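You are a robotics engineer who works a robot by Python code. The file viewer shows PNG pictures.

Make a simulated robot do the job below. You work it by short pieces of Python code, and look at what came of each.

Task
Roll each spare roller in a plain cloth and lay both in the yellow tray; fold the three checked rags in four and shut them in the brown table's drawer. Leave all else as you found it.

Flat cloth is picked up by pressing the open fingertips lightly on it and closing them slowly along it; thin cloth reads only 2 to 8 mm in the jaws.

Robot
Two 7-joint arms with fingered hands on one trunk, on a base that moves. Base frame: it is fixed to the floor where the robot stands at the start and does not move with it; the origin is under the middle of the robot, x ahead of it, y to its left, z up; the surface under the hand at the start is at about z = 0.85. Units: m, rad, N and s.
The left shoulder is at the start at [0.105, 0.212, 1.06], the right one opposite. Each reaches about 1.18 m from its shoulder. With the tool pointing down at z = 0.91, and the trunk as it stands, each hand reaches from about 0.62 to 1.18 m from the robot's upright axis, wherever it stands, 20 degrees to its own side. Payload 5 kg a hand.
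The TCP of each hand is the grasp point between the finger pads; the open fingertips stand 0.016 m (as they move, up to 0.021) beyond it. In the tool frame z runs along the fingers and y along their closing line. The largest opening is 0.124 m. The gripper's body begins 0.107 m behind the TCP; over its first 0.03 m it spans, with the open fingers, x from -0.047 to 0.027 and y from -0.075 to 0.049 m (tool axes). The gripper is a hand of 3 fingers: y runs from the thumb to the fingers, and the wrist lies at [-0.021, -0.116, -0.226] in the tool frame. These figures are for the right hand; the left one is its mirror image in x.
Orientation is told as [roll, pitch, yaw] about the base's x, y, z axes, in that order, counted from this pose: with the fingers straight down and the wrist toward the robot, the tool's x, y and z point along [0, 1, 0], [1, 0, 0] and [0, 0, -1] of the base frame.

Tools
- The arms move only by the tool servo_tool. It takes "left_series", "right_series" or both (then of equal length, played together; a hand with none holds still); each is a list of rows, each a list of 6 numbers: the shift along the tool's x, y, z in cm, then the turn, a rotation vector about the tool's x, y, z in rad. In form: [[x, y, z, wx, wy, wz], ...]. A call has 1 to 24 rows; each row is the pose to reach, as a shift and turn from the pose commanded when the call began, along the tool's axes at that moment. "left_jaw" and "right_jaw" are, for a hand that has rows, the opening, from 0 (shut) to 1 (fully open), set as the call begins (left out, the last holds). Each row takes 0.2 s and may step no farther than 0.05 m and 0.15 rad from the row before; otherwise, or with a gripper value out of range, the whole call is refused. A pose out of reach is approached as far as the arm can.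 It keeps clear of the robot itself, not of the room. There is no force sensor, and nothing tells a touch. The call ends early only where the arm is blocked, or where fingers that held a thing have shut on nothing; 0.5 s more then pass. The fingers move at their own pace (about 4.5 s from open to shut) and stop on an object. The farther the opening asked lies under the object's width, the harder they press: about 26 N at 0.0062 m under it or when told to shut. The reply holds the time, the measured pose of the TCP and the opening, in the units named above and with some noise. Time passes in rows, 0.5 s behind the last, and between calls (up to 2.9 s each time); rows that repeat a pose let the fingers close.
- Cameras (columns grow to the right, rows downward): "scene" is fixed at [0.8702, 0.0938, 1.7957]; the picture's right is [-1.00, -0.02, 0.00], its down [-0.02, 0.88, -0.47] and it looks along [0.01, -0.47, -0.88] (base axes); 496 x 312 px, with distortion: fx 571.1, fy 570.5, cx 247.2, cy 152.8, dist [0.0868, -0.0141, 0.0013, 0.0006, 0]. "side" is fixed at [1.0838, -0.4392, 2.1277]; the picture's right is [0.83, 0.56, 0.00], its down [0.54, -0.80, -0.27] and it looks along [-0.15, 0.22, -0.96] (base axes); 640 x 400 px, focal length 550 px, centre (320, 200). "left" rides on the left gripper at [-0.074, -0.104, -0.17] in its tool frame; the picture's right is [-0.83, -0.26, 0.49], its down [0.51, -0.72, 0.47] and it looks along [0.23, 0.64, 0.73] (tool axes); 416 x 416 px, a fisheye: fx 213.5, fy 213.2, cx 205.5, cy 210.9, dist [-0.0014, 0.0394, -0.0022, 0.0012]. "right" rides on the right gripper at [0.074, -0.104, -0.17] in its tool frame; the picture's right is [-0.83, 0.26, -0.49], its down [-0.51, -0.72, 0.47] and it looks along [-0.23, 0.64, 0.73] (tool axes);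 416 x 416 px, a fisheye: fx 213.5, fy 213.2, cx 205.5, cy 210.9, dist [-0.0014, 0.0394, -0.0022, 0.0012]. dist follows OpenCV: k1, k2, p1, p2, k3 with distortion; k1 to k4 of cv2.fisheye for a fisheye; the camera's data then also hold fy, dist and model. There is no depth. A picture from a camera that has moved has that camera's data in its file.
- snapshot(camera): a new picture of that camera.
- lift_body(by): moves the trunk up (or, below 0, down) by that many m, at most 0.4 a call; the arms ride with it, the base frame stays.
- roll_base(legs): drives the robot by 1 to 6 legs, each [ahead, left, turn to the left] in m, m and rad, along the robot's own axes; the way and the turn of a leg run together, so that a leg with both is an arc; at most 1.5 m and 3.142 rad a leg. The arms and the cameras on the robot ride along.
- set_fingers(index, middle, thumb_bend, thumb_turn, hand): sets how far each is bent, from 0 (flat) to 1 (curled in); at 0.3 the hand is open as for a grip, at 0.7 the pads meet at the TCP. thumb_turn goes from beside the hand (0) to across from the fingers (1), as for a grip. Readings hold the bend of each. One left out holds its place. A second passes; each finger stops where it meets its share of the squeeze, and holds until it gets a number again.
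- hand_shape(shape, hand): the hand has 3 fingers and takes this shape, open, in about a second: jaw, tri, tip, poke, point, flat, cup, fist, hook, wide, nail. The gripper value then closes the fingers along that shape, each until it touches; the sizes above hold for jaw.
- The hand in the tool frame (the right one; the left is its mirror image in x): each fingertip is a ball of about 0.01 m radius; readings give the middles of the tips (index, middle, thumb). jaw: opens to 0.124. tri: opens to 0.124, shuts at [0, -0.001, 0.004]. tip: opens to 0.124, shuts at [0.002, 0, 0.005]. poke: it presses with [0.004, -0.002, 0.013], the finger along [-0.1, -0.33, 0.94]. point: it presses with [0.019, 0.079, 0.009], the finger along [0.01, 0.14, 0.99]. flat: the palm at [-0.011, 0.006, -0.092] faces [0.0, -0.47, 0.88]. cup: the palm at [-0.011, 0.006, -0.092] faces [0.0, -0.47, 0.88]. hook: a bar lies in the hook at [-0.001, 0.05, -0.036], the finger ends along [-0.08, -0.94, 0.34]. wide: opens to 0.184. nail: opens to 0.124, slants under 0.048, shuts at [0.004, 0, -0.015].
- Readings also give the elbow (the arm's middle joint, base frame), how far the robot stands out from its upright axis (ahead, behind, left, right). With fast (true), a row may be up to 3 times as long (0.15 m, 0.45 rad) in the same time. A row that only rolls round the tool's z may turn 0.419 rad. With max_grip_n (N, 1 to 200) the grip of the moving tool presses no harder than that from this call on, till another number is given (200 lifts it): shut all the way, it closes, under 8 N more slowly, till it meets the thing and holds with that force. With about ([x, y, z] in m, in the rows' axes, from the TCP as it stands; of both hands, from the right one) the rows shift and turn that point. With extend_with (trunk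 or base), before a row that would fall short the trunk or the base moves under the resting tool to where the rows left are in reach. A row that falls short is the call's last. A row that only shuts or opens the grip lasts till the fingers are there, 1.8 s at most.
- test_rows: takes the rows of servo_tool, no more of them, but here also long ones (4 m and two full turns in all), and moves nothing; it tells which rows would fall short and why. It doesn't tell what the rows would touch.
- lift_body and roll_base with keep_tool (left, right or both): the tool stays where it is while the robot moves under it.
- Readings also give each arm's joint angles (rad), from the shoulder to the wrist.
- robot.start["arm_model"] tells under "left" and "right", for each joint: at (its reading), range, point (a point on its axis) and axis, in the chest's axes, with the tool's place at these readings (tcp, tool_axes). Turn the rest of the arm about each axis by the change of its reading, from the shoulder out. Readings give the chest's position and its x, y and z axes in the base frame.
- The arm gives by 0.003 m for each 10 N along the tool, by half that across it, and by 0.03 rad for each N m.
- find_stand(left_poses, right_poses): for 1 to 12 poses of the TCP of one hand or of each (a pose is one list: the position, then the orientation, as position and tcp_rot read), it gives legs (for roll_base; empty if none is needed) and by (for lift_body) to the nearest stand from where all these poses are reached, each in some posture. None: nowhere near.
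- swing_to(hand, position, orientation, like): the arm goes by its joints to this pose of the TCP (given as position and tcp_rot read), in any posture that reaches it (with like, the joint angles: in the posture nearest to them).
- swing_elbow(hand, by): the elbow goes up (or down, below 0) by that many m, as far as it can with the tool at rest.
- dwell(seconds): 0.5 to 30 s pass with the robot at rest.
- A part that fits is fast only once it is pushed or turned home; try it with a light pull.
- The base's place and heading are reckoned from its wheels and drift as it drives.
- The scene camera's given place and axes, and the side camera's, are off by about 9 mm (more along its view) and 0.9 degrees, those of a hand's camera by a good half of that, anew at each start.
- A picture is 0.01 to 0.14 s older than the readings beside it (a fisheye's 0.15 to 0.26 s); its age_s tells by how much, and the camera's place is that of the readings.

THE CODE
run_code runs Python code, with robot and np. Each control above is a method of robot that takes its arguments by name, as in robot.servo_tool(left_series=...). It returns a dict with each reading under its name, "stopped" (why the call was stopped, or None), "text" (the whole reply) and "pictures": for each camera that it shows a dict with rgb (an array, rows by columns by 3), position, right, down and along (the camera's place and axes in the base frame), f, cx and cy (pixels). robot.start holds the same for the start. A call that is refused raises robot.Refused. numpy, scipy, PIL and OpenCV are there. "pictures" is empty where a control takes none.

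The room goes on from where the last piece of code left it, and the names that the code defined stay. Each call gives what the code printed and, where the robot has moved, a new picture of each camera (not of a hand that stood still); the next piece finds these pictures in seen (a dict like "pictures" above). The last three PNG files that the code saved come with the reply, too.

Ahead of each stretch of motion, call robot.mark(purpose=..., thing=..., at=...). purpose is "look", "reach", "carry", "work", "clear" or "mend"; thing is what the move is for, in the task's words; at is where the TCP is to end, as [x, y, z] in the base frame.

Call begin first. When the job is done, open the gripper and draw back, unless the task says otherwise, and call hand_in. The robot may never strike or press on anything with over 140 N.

Request:
begin()

```text
The code runs in /workdir/runs/start0.
clock: 0.0
left_position: [0.828, 0.0897, 1.0744]
left_tcp_rot: [-0.002, -0.009, -0.004]
left_gripper_width: 0.1237
left_shape: jaw
left_bend: [0.3, 0.3, 0.3, 0.97]
left_fingertips: [[-0.009, 0.0713, 0.0041], [0.0151, 0.072, 0.0047], [-0.0003, -0.0716, 0.0021]]
left_joint angles: [2.271, 0.597, -1.115, 1.709, 1.093, -1.707, 0.962]
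left_elbow: [0.517, 0.4538, 1.0949]
right_position: [0.594, -0.4286, 1.013]
right_tcp_rot: [0.003, 0.0, 0.005]
right_gripper_width: 0.1237
right_shape: jaw
right_bend: [0.3, 0.3, 0.3, 0.97]
right_fingertips: [[0.0089, 0.0715, 0.0041], [-0.0163, 0.0724, 0.0049], [0.0003, -0.0719, 0.0024]]
right_joint angles: [0.702, 1.593, 0.386, 2.211, -1.679, 1.386, -2.484]
right_elbow: [0.1371, -0.6901, 1.086]
trunk travel left (down, up): [-0.248, 0.315]
robot x, y, heading: [0.0009, 0.0014, 0.003]
stands out: [0.92, 0.3, 0.55, 0.77]
chest position: [0.0891, -0.0, 1.0722]
chest axes: [[0.7937, 0.0, -0.6083], [-0.0001, 1.0, 0.0], [0.6083, 0.0, 0.7937]]
at 0 s; pictures: scene, right, left, side
```

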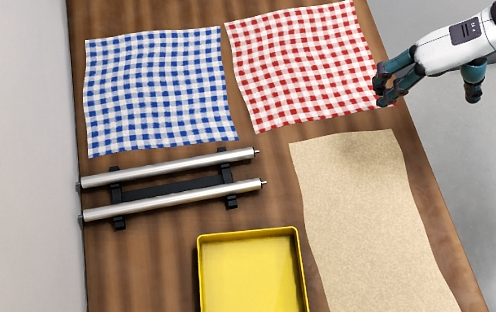

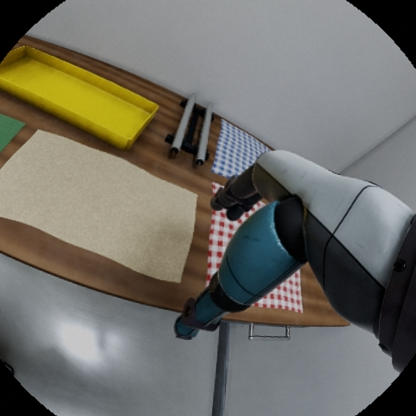

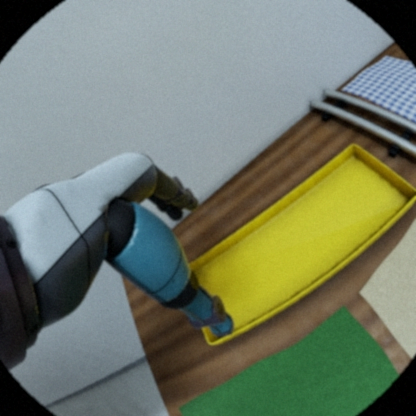

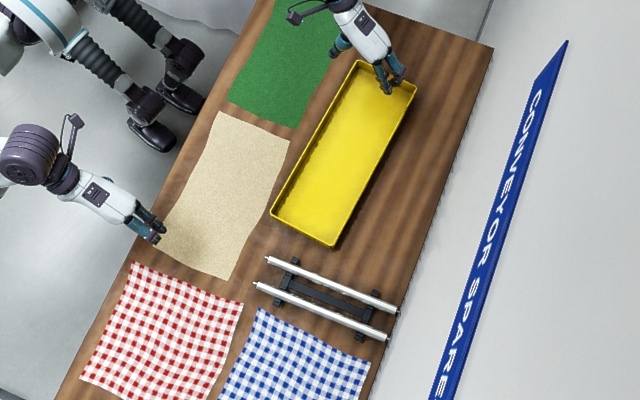

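```python
import numpy as np, cv2
from PIL import Image
S=robot.start
print(S.keys())
for k,p in S['pictures'].items():
    print(k,{a:(b if a!='rgb' else b.shape) for a,b in p.items()})
print(S['arm_model'])
def save(p,name,s=2):
    im=Image.fromarray(p['rgb'] if isinstance(p,dict) else p); im=im.resize((int(im.width*s),int(im.height*s)),Image.LANCZOS); im.save(name)
save(S['pictures']['side'],'side.png',2.5)
save(S['pictures']['scene'],'scene.png',3)
save(S['pictures']['right'],'right.png',3)
```

```text
dict_keys(['stopped', 'text', 'clock', 'left_position', 'left_tcp_rot', 'left_gripper_width', 'left_shape', 'left_bend', 'left_fingertips', 'left_joint angles', 'left_elbow', 'right_position', 'right_tcp_rot', 'right_gripper_width', 'right_shape', 'right_bend', 'right_fingertips', 'right_joint angles', 'right_elbow', 'trunk travel left (down, up)', 'robot x, y, heading', 'stands out', 'chest position', 'chest axes', 'pictures', 'arm_model'])
scene {'position': array([0.8702, 0.0938, 1.7957]), 'right': array([-0.9998, -0.0208,  0.    ]), 'down': array([-0.0184,  0.8844, -0.4664]), 'along': array([ 0.0097, -0.4663, -0.8845]), 'f': 571.1, 'cx': 247.2, 'cy': 152.8, 'fy': 570.5, 'dist': array([ 0.0868, -0.0141,  0.0013,  0.0006,  0.    ]), 'model': 'radial', 'age_s': 0.056, 'rgb': (312, 496, 3)}
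right {'position': array([ 0.4894, -0.3551,  1.1838]), 'right': array([ 0.2648, -0.8302,  0.4906]), 'down': array([-0.7207, -0.5084, -0.4713]), 'along': array([ 0.6407, -0.2288, -0.7329]), 'f': 213.5, 'cx': 205.5, 'cy': 210.9, 'fy': 213.2, 'dist': array([-0.0014,  0.0394, -0.0022,  0.0012]), 'model': 'fisheye', 'age_s': 0.165, 'rgb': (416, 416, 3)}
left {'position': array([0.7222, 0.0167, 1.2443]), 'right': array([-0.2641, -0.8298, -0.4916]), 'down': array([-0.7153,  0.5104, -0.4772]), 'along': array([ 0.6469,  0.2256, -0.7285]), 'f': 213.5, 'cx': 205.5, 'cy': 210.9, 'fy': 213.2, 'dist': array([-0.0014,  0.0394, -0.0022,  0.0012]), 'model': 'fisheye', 'age_s': 0.166, 'rgb': (416, 416, 3)}
side {'position': array([ 1.0838, -0.4392,  2.1277]), 'right': array([0.8297, 0.5583, 0.    ]), 'down': array([ 0.5379, -0.7995, -0.2674]), 'along': array([-0.1493,  0.2219, -0.9636]), 'f': 549.5, 'cx': 320.0, 'cy': 200.0, 'age_s': 0.09, 'rgb': (400, 640, 3)}
{'left': {'at': [2.27067, 0.59778, -1.11439, 1.7092, 1.09275, -1.70606, 0.9608], 'range': [[-1.15192, 2.96706], [-0.40143, 2.56563], [-2.56563, 2.56563], [0.03491, 2.51327], [-2.86234, 2.86234], [-2.00713, 2.00713], [-3.00197, 3.00197]], 'point': [[0.02, 0.1279, 0.0], [0.02, 0.2117, 0.0], [0.1107, 0.2925, 0.0764], [0.3262, 0.4543, 0.2785], [0.3512, 0.3558, 0.3831], [0.3555, 0.1118, 0.558], [0.4086, 0.1116, 0.5437]], 'axis': [[0.0, -1.0, 0.0], [-0.6441, 0.0, 0.7649], [-0.6323, -0.5628, -0.5324], [0.7679, -0.3643, -0.5269], [-0.0143, 0.8126, -0.5827], [-0.2154, -0.5715, -0.7918], [-0.9656, 0.0035, 0.2601]], 'slides': [False, False, False, False, False, False, False], 'tcp': [0.5853, 0.0896, 0.4513], 'tool_axes': [[0.0038, 1.0, 0.0006], [0.7888, -0.0033, 0.6146], [0.6146, -0.0019, -0.7889]]}, 'right': {'at': [0.70197, 1.59418, 0.38519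, 2.21168, -1.67953, 1.38492, -2.48308], 'range': [[-1.15192, 2.96706], [-0.40143, 2.56563], [-2.56563, 2.56563], [0.03491, 2.51327], [-2.86234, 2.86234], [-2.00713, 2.00713], [-3.00197, 3.00197]], 'point': [[0.02, -0.128, 0.0], [0.02, -0.2117, 0.0], [0.0178, -0.3552, 0.0026], [0.0295, -0.6897, 0.0403], [0.093, -0.6328, 0.1586], [0.2076, -0.4512, 0.3685], [0.2606, -0.4509, 0.3538]], 'axis': [[0.0, -1.0, 0.0], [-0.7636, 0.0, -0.6457], [-0.0151, -0.9997, 0.0178], [-0.8852, 0.0216, 0.4648], [0.3818, 0.6048, 0.6989], [-0.1684, 0.789, -0.5908], [0.9637, 0.0057, -0.267]], 'slides': [False, False, False, False, False, False, False], 'tcp': [0.4367, -0.4286, 0.2601], 'tool_axes': [[-0.0063, 1.0, -0.0014], [0.7932, 0.0059, 0.609], [0.6089, 0.0027, -0.7932]]}}
at 0 s; pictures: side.png, scene.png, right.png
```

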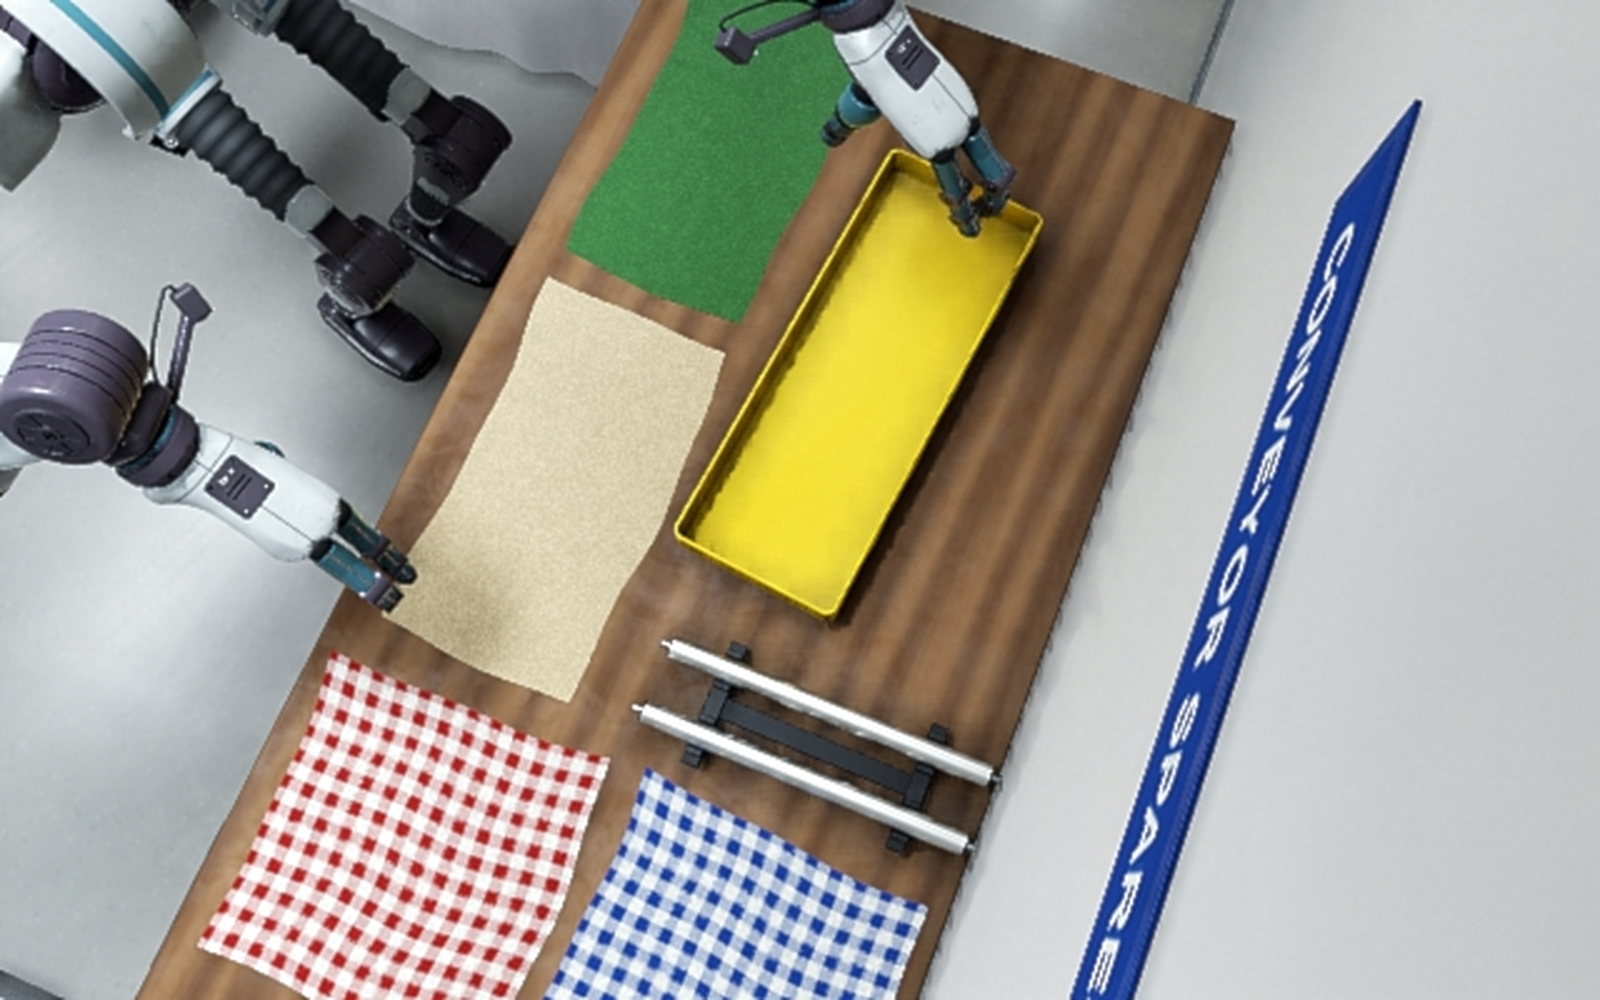

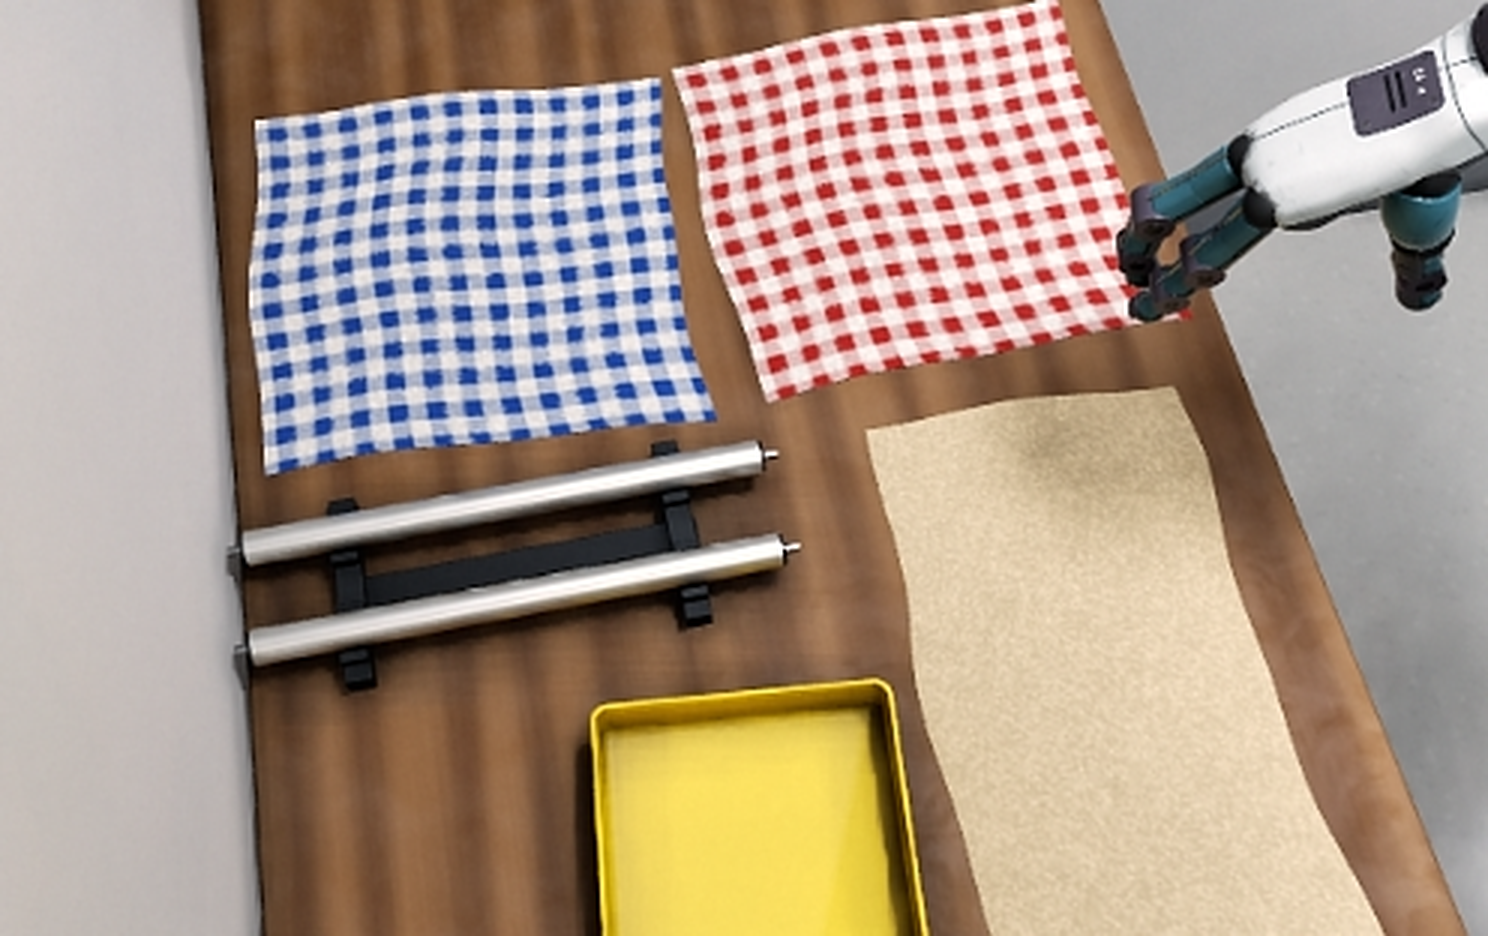

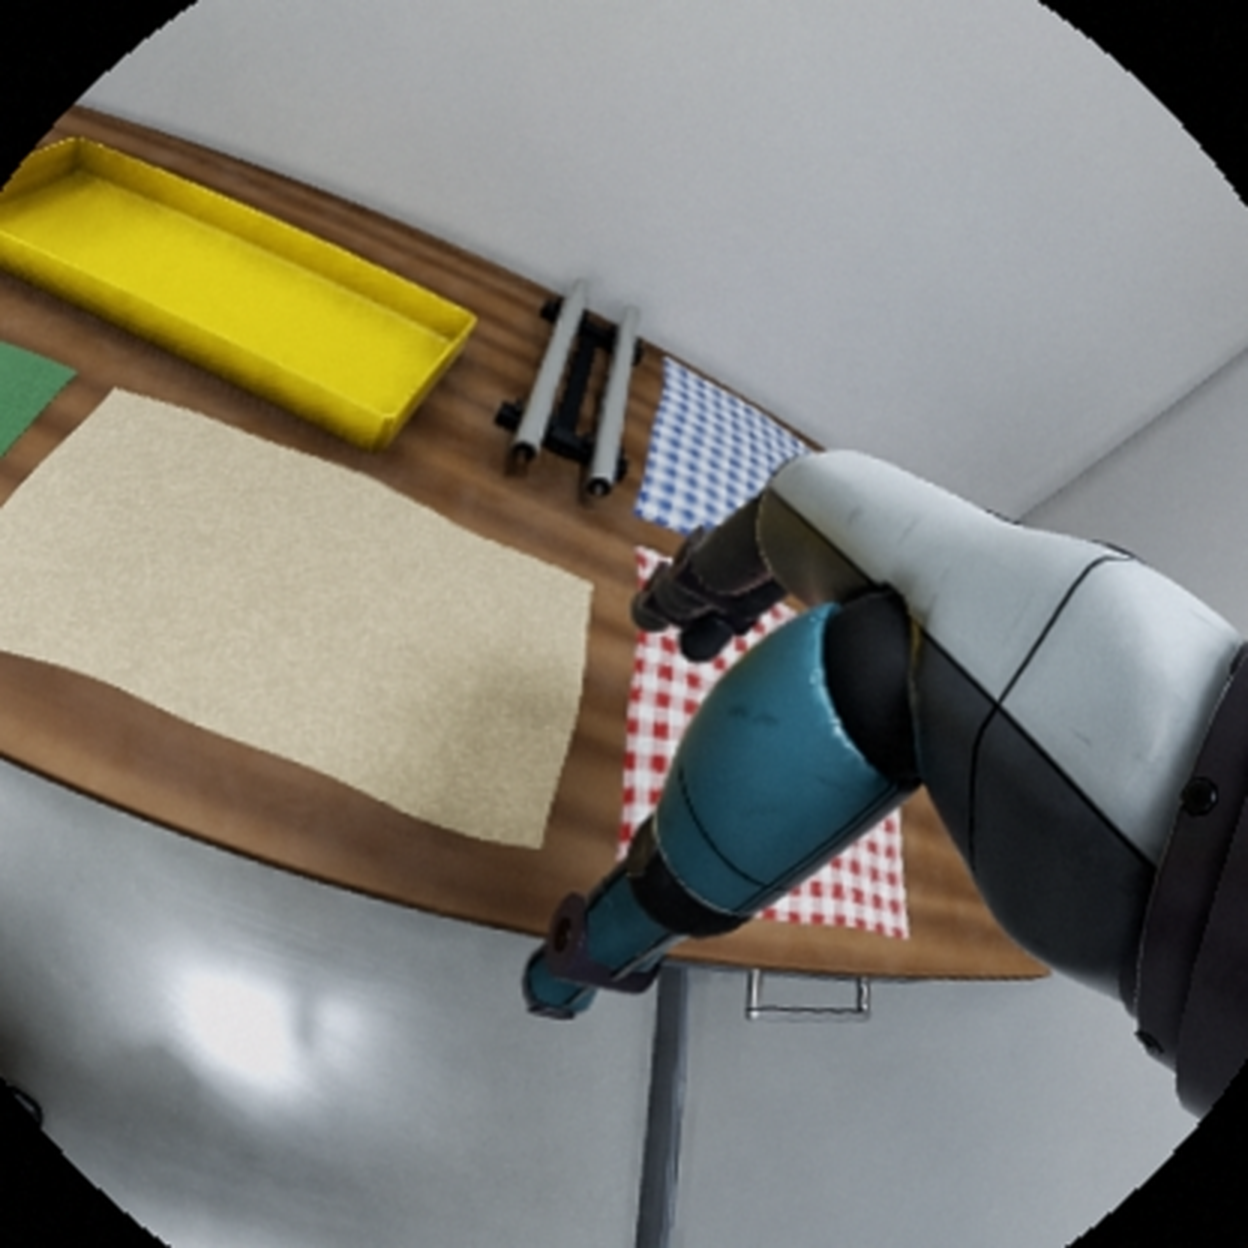

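```python
def camR(p): return np.array([p['right'],p['down'],p['along']],float)
def project(p,P):
    P=np.atleast_2d(np.asarray(P,float)); c=(P-np.array(p['position']))@camR(p).T
    fx=p['f']; fy=p.get('fy',fx); m=p.get('model')
    if m=='fisheye':
        r=np.hypot(c[:,0],c[:,1]); th=np.arctan2(r,c[:,2]); k=p['dist']
        thd=th*(1+k[0]*th**2+k[1]*th**4+k[2]*th**6+k[3]*th**8)
        s=thd/np.maximum(r,1e-9); x=c[:,0]*s; y=c[:,1]*s
        bad=th>1.25
    else:
        z=np.where(c[:,2]>1e-6,c[:,2],1e-6); x=c[:,0]/z; y=c[:,1]/z; bad=(c[:,2]<=1e-6)|(x*x+y*y>2)
        if m=='radial':
            k1,k2,p1,p2,k3=p['dist']; r2=x*x+y*y; d=1+k1*r2+k2*r2**2+k3*r2**3
            x,y=x*d+2*p1*x*y+p2*(r2+2*x*x), y*d+p1*(r2+2*y*y)+2*p2*x*y
    uv=np.stack([fx*x+p['cx'],fy*y+p['cy']],1); uv[bad]=-1e4
    return uv
def ray(p,uv):
    fx=p['f']; fy=p.get('fy',fx); m=p.get('model')
    x=(uv[0]-p['cx'])/fx; y=(uv[1]-p['cy'])/fy
    if m=='fisheye':
        thd=np.hypot(x,y); k=p['dist']; th=thd
        for _ in range(30):
            f=th*(1+k[0]*th**2+k[1]*th**4+k[2]*th**6+k[3]*th**8)-thd
            df=1+3*k[0]*th**2+5*k[1]*th**4+7*k[2]*th**6+9*k[3]*th**8; th-=f/df
        d=np.array([x/thd*np.sin(th),y/thd*np.sin(th),np.cos(th)])
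    else:
        if m=='radial':
            K=np.array([[fx,0,p['cx']],[0,fy,p['cy']],[0,0,1.]])
            x,y=cv2.undistortPoints(np.array([[uv]],float),K,np.array(p['dist'],float))[0,0]
        d=np.array([x,y,1.])
    d=camR(p).T@d; return np.array(p['position'],float),d/np.linalg.norm(d)
def onz(p,uv,z=0.85):
    o,d=ray(p,uv); return o+d*(z-o[2])/d[2]
def tri(*obs):
    A=np.zeros((3,3));b=np.zeros(3);rs=[]
    for p,uv in obs:
        o,d=ray(p,uv); M=np.eye(3)-np.outer(d,d); A+=M;b+=M@o; rs.append((o,M))
    X=np.linalg.solve(A,b); return X,[round(float(np.linalg.norm(M@(X-o))),4) for o,M in rs]
def ortho(p,x0,x1,y0,y1,z=0.85,res=0.0015,grid=0.1,name=None):
    # picture: up = +x, left = +y
    xs=np.arange(x1,x0,-res); ys=np.arange(y1,y0,-res)
    X,Y=np.meshgrid(xs,ys,indexing='ij'); P=np.stack([X.ravel(),Y.ravel(),np.full(X.size,z)],1)
    uv=project(p,P).astype(np.float32).reshape(X.shape+(2,))
    im=cv2.remap(np.ascontiguousarray(p['rgb']),uv[...,0],uv[...,1],cv2.INTER_CUBIC)
    if grid:
        ov=im.copy()
        for x in np.arange(np.ceil(x0/grid)*grid,x1,grid):
            r=int(round((x1-x)/res)); cv2.line(ov,(0,r),(im.shape[1],r),(0,255,255),1)
        for y in np.arange(np.ceil(y0/grid)*grid,y1,grid):
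            c=int(round((y1-y)/res)); cv2.line(ov,(c,0),(c,im.shape[0]),(0,255,255),1)
        im=cv2.addWeighted(ov,0.4,im,0.6,0)
        for x in np.arange(np.ceil(x0/grid)*grid,x1,grid):
            r=int(round((x1-x)/res)); cv2.putText(im,'%.2f'%x,(2,r-2),0,0.45,(255,0,255),1)
        for y in np.arange(np.ceil(y0/grid)*grid,y1,grid):
            c=int(round((y1-y)/res)); cv2.putText(im,'%.2f'%y,(c+2,12),0,0.45,(255,0,255),1)
    if name: Image.fromarray(im).save(name)
    return im
np.set_printoptions(precision=4,suppress=True,linewidth=160)
P0=S['pictures']
ortho(P0['side'],0.3,1.4,-1.3,0.7,name='o_side.png')
ortho(P0['right'],0.3,1.4,-1.5,0.7,name='o_right.png')
save(P0['left'],'left.png',3)
```

```text
at 0 s; pictures: o_side.png, o_right.png, left.png
```

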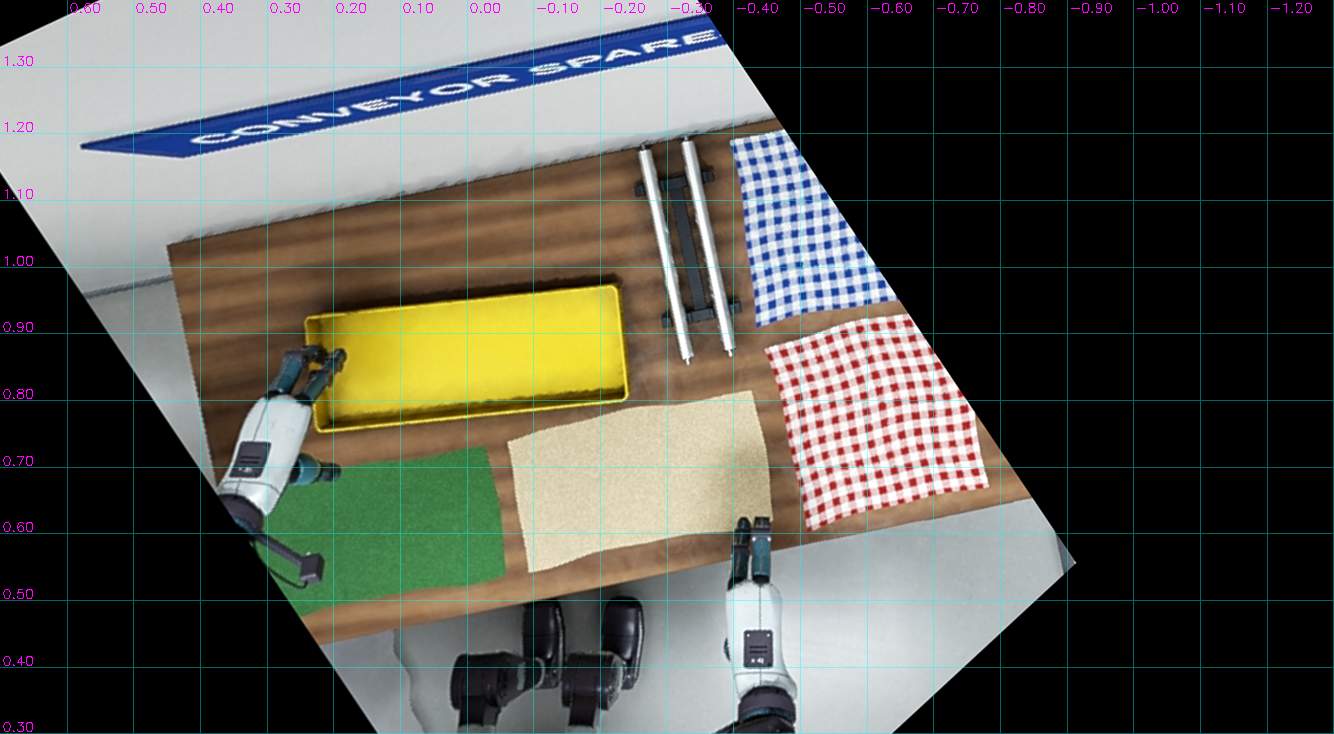

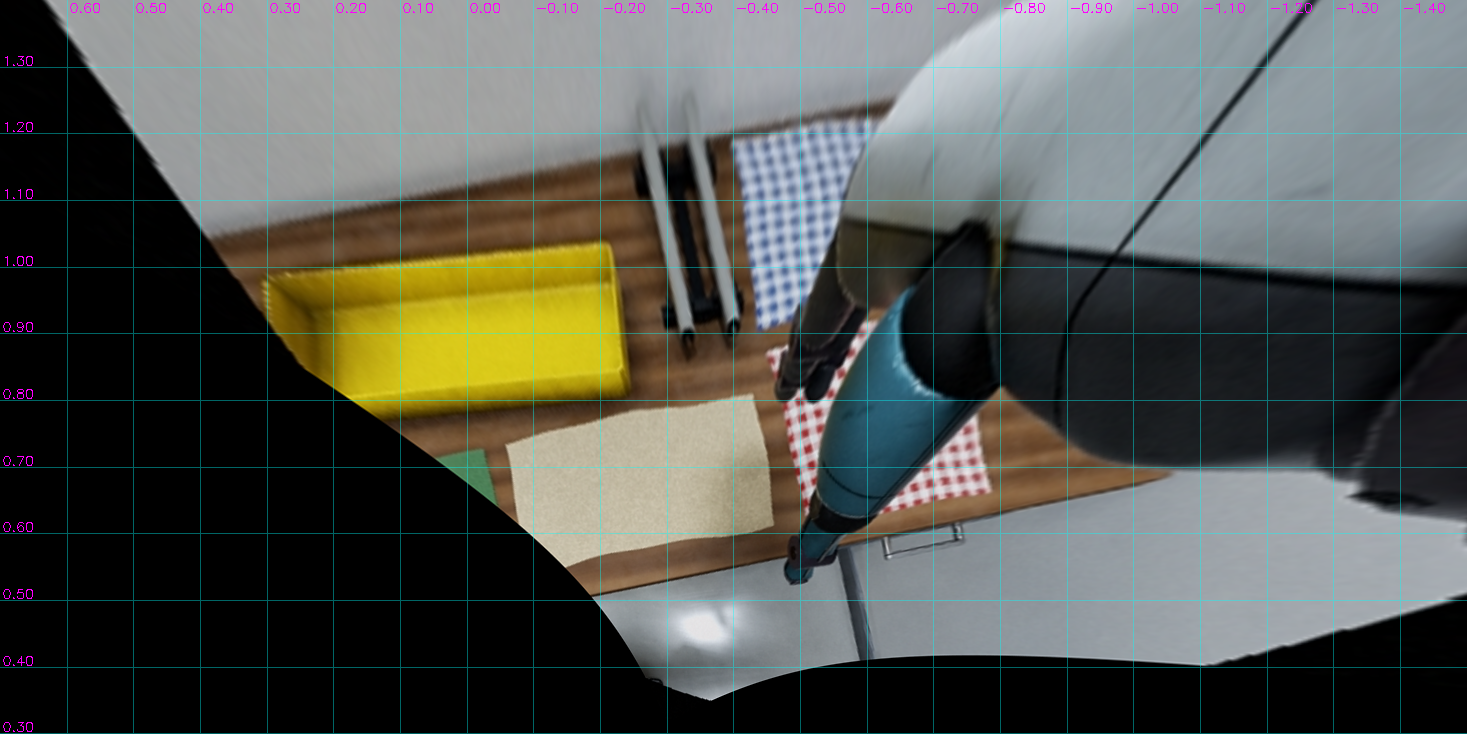

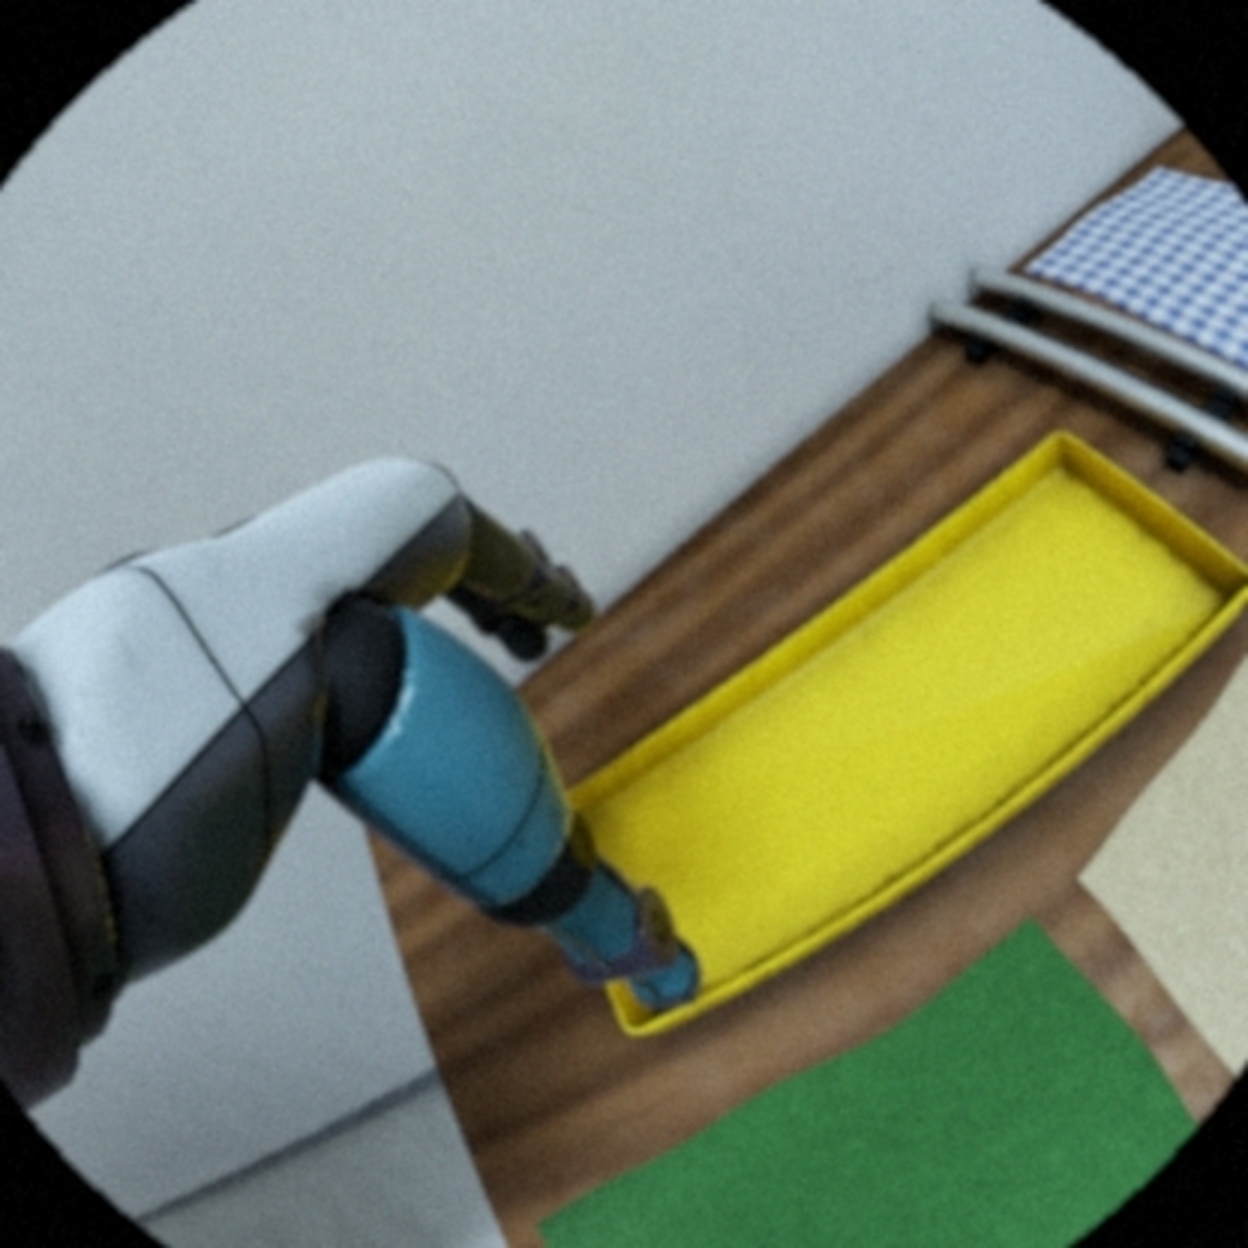

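```python
def snap(cam,n=1):
    ps=[robot.snapshot(camera=cam)['pictures'][cam] for _ in range(n)]
    p=dict(ps[-1]); p['rgb']=np.mean([q['rgb'].astype(float) for q in ps],0).round().astype(np.uint8); return p
A={c:snap(c,3) for c in ['side','scene','left','right']}
def crop(p,u0,v0,u1,v1,s,name,gamma=1):
    rgb=p['rgb'] if isinstance(p,dict) else p
    im=Image.fromarray((255*(rgb[v0:v1,u0:u1]/255.)**gamma).astype(np.uint8)); im=im.resize((int(im.width*s),int(im.height*s)),Image.BICUBIC); im.save(name)
crop(A['side'],60,0,320,170,5,'c1.png')
crop(A['right'],0,250,416,416,3.5,'c2.png',0.7)
ortho(A['scene'],0.45,1.35,-0.95,0.1,res=0.001,name='o_scene.png')
print(robot.snapshot(camera='side')['text'])
```

```text
taken
at 0 s; pictures: c1.png, c2.png, o_scene.png
```

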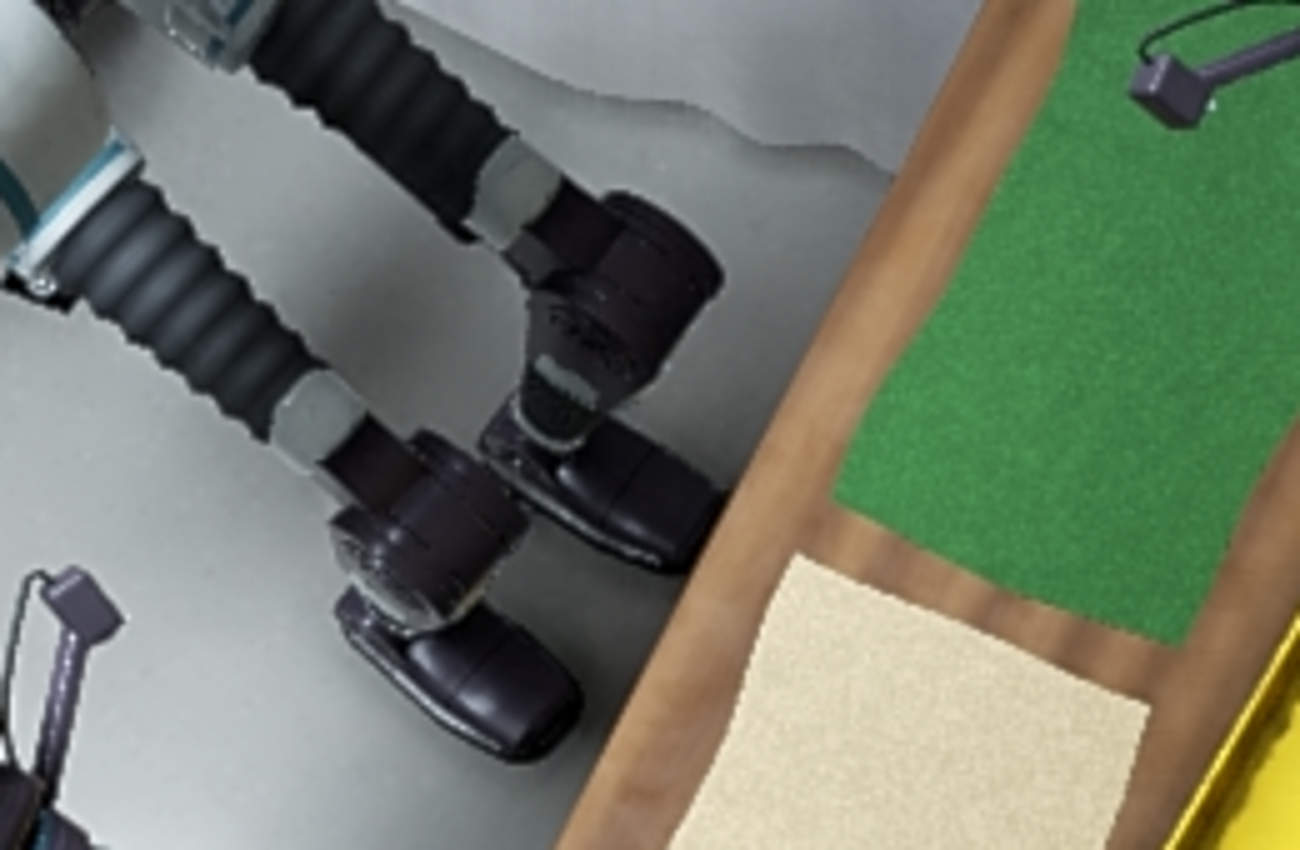

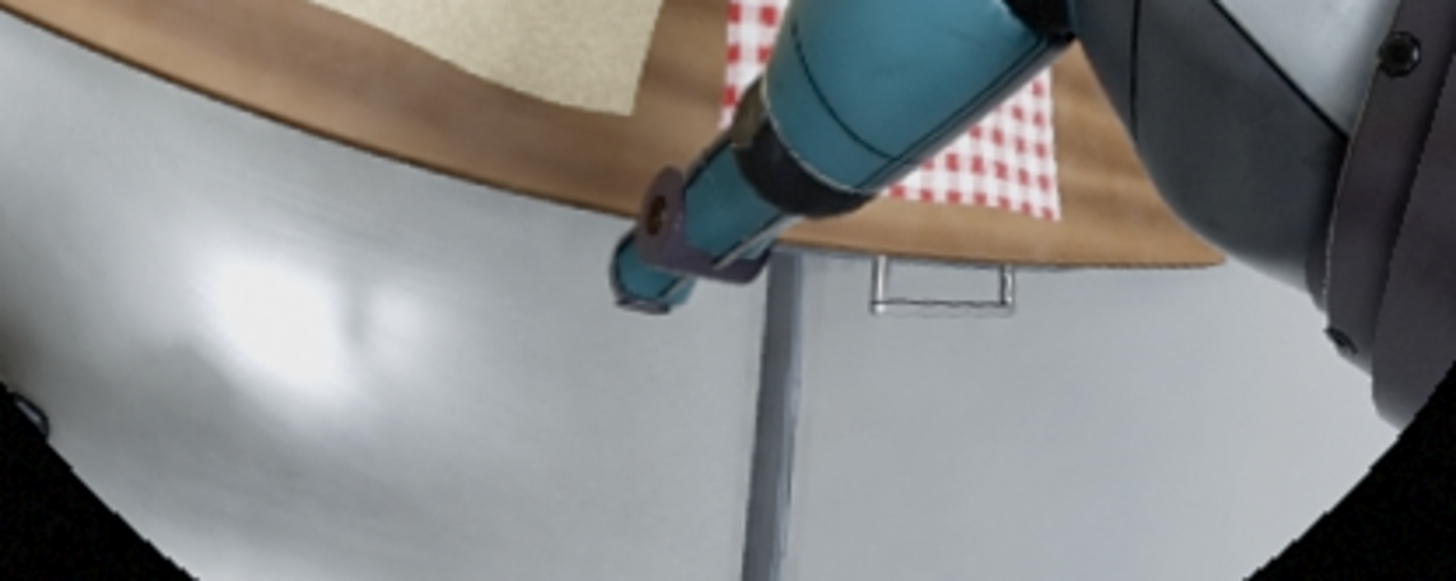

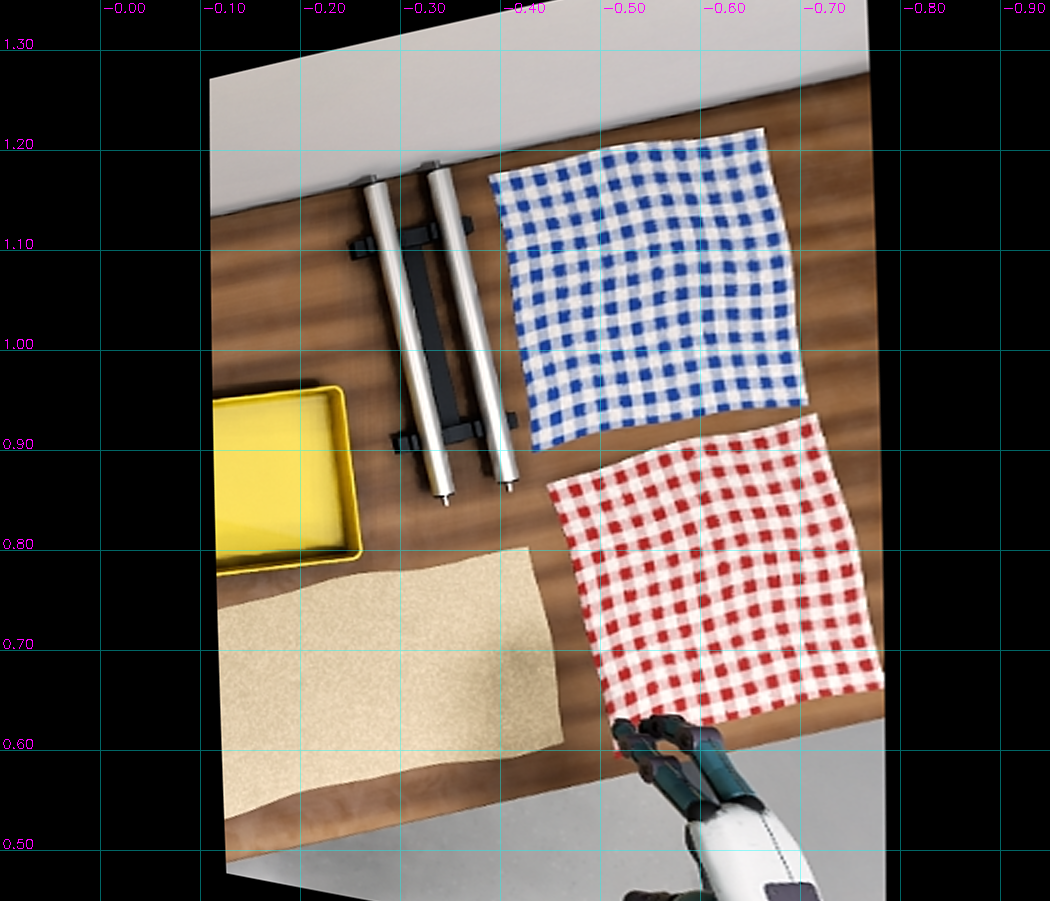

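```python
from scipy.spatial.transform import Rotation as Rot
from scipy.optimize import least_squares
R0=np.array([[0,1,0],[1,0,0],[0,0,-1.]]).T
def rpy2R(r): return Rot.from_euler('xyz',r).as_matrix()@R0
def R2rpy(R): return Rot.from_matrix(R@R0.T).as_euler('xyz')
def pose(rd,h): return np.array(rd[h+'_position'],float),rpy2R(rd[h+'_tcp_rot'])
def tips(rd,h):
    p,R=pose(rd,h); return p+np.array(rd[h+'_fingertips'])@R.T
def corr(p,d):
    q=dict(p); C=camR(p); q['position']=np.array(p['position'])+C.T@d[:3]
    C2=Rot.from_rotvec(d[3:6]).as_matrix()@C; q['right'],q['down'],q['along']=C2; return q
sc={'side':2.5,'scene':3,'right':3,'left':3}
obs={'side':dict(bNL=(551,278),bFL=(726,353),bFR=(569,702),gNR=(567,248),gFR=(739,323),rNL=(332,652),rFL=(610,759),rNR=(198,944),uNL=(646,768),uFL=(927,907)),
'scene':dict(bFR=(866,431),bNR=(1174,386),rFL=(768,403),rFR=(671,69),rNL=(1193,318),uNL=(718,420),uFL=(266,474),uFR=(255,121),uNR=(660,78)),
'right':dict(bFL=(116,388),bFR=(593,584),bNR=(542,848),gFR=(77,372),rFL=(637,546),rNR=(908,938),uNL=(635,514),uFL=(664,356)),
'left':dict(gFR=(1032,917),gFL=(537,1224),bFL=(1079,879),uFL=(1026,269),uFR=(1160,167))}
tR=tips(S,'right'); tL=tips(S,'left')
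fo=[('scene',tR[0],(1145,305)),('scene',tR[1],(1135,268)),('scene',tR[2],(1415,293)),('side',tR[0],(404,573)),('side',tR[1],(388,598)),('side',tL[0],(968,224)),('side',tL[1],(990,203)),('side',tL[2],(833,133)),
('right',tR[0],(655,607)),('right',tR[1],(705,637)),('right',tR[2],(556,985)),('left',tL[0],(575,607)),('left',tL[1],(523,637)),('left',tL[2],(668,975))]
cams=['side','scene','right','left']
px=lambda c,uv:np.array(uv)/sc[c]-0.5
names=sorted({k for c in obs for k in obs[c]})
x0=[]
for n in names:
    c=[c for c in cams if n in obs[c]][0]; x0+=list(onz(P0[c],px(c,obs[c][n]))[:2])
def res(x):
    r=[]; C={c:corr(P0[c],x[6*i:6*i+6]) for i,c in enumerate(cams)}; z=x[24]; pts=x[25:].reshape(-1,2)
    for i,c in enumerate(cams):
        s=0.006 if i<2 else 0.004; a=0.01 if i<2 else 0.006
        r+=list(x[6*i:6*i+3]/s)+list(x[6*i+3:6*i+6]/a)
        for n,uv in obs[c].items():
            r+=list((project(C[c],list(pts[names.index(n)])+[z])[0]-px(c,uv))/0.6)
    for c,P,uv in fo: r+=list((project(C[c],P)[0]-px(c,uv))/2.0)
    r.append((z-0.851)/0.01); return np.array(r)
sol=least_squares(res,np.r_[np.zeros(24),0.851,x0]); x=sol.x
CAL={c:x[6*i:6*i+6] for i,c in enumerate(cams)}
print(CAL,'z',x[24],'cost',sol.cost, 'sd z',np.sqrt(np.linalg.inv(sol.jac.T@sol.jac)[24,24]))
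for n,p in zip(names,x[25:].reshape(-1,2)): print(n,p)
for c,P,uv in fo: print(c,project(corr(P0[c],CAL[c]),P)[0]-px(c,uv), project(P0[c],P)[0]-px(c,uv))
```

```text
{'side': array([-0.002 , -0.0003,  0.0019, -0.0002,  0.0025, -0.0046]), 'scene': array([ 0.0003, -0.0003, -0.0023, -0.0037,  0.0063, -0.0162]), 'right': array([ 0.0009, -0.0019,  0.0025,  0.0005, -0.0014, -0.0013]), 'left': array([ 0.0025, -0.0015,  0.001 ,  0.0085, -0.0045, -0.0101])} z 0.8536764357305862 cost 12.439983687875467 sd z 0.002317693146223944
bFL [ 0.7345 -0.0627]
bFR [ 0.8099 -0.428 ]
bNL [ 0.5423 -0.0939]
bNR [ 0.6152 -0.4606]
gFL [0.6528 0.3363]
gFR [ 0.7288 -0.0291]
gNR [ 0.5361 -0.0583]
rFL [ 0.8716 -0.4486]
rFR [ 0.941  -0.7212]
rNL [ 0.5976 -0.5125]
rNR [ 0.6635 -0.7813]
uFL [ 1.1829 -0.397 ]
uFR [ 1.2282 -0.6736]
uNL [ 0.9035 -0.4367]
uNR [ 0.9486 -0.7131]
scene [1.0045 0.8045] [-1.4379  0.6101]
scene [2.0897 0.5828] [-0.1417  0.3356]
scene [ 0.859  -0.8983] [-1.6666  0.3966]
side [-0.0552  0.2795] [-2.366  -0.7449]
side [-0.6689  0.5287] [-3.0283 -0.5375]
side [0.0689 0.8071] [-1.858   1.0602]
side [-2.438   0.9227] [-4.3349  1.2231]
side [-0.0895  0.3338] [-1.7231  0.3668]
right [-1.5243  0.654 ] [-0.5368 -0.7649]
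right [-1.5916  1.0598] [-0.7981 -0.3918]
right [ 1.3446 -1.662 ] [ 2.7442 -4.9031]
left [-0.8626 -0.911 ] [ 2.2903 -0.4767]
left [ 0.8018 -0.7249] [ 3.8268 -0.4577]
left [-1.2787 -1.5642] [ 1.324  -1.6698]
at 0 s; pictures: none, as the robot has not moved
```

```python
A={c:corr(A[c],CAL[c]) for c in cams}
TA=np.radians(11.9)
def Rz(a): return Rot.from_euler('z',a).as_matrix()
RT=Rz(TA)
def W(u,v,z): return RT@np.array([u,v,z],float)
def T(P): return np.asarray(P,float)@RT
ZT=0.852
def orth(p,u0,u1,v0,v1,z=None,res=0.001,grid=0.05,name=None):
    q=dict(p)
    for k in ['position','right','down','along']: q[k]=T(p[k])
    return ortho(q,u0,u1,v0,v1,ZT if z is None else z,res,grid,name)
orth(A['side'],0.4,1.2,-1.0,0.3,name='o_side.png',grid=0.1)
crop(A['side'],240,240,420,360,8,'c1.png')
crop(A['scene'],70,135,280,240,7,'c2.png',0.8)
```

```text
at 0 s; pictures: o_side.png, c1.png, c2.png
```

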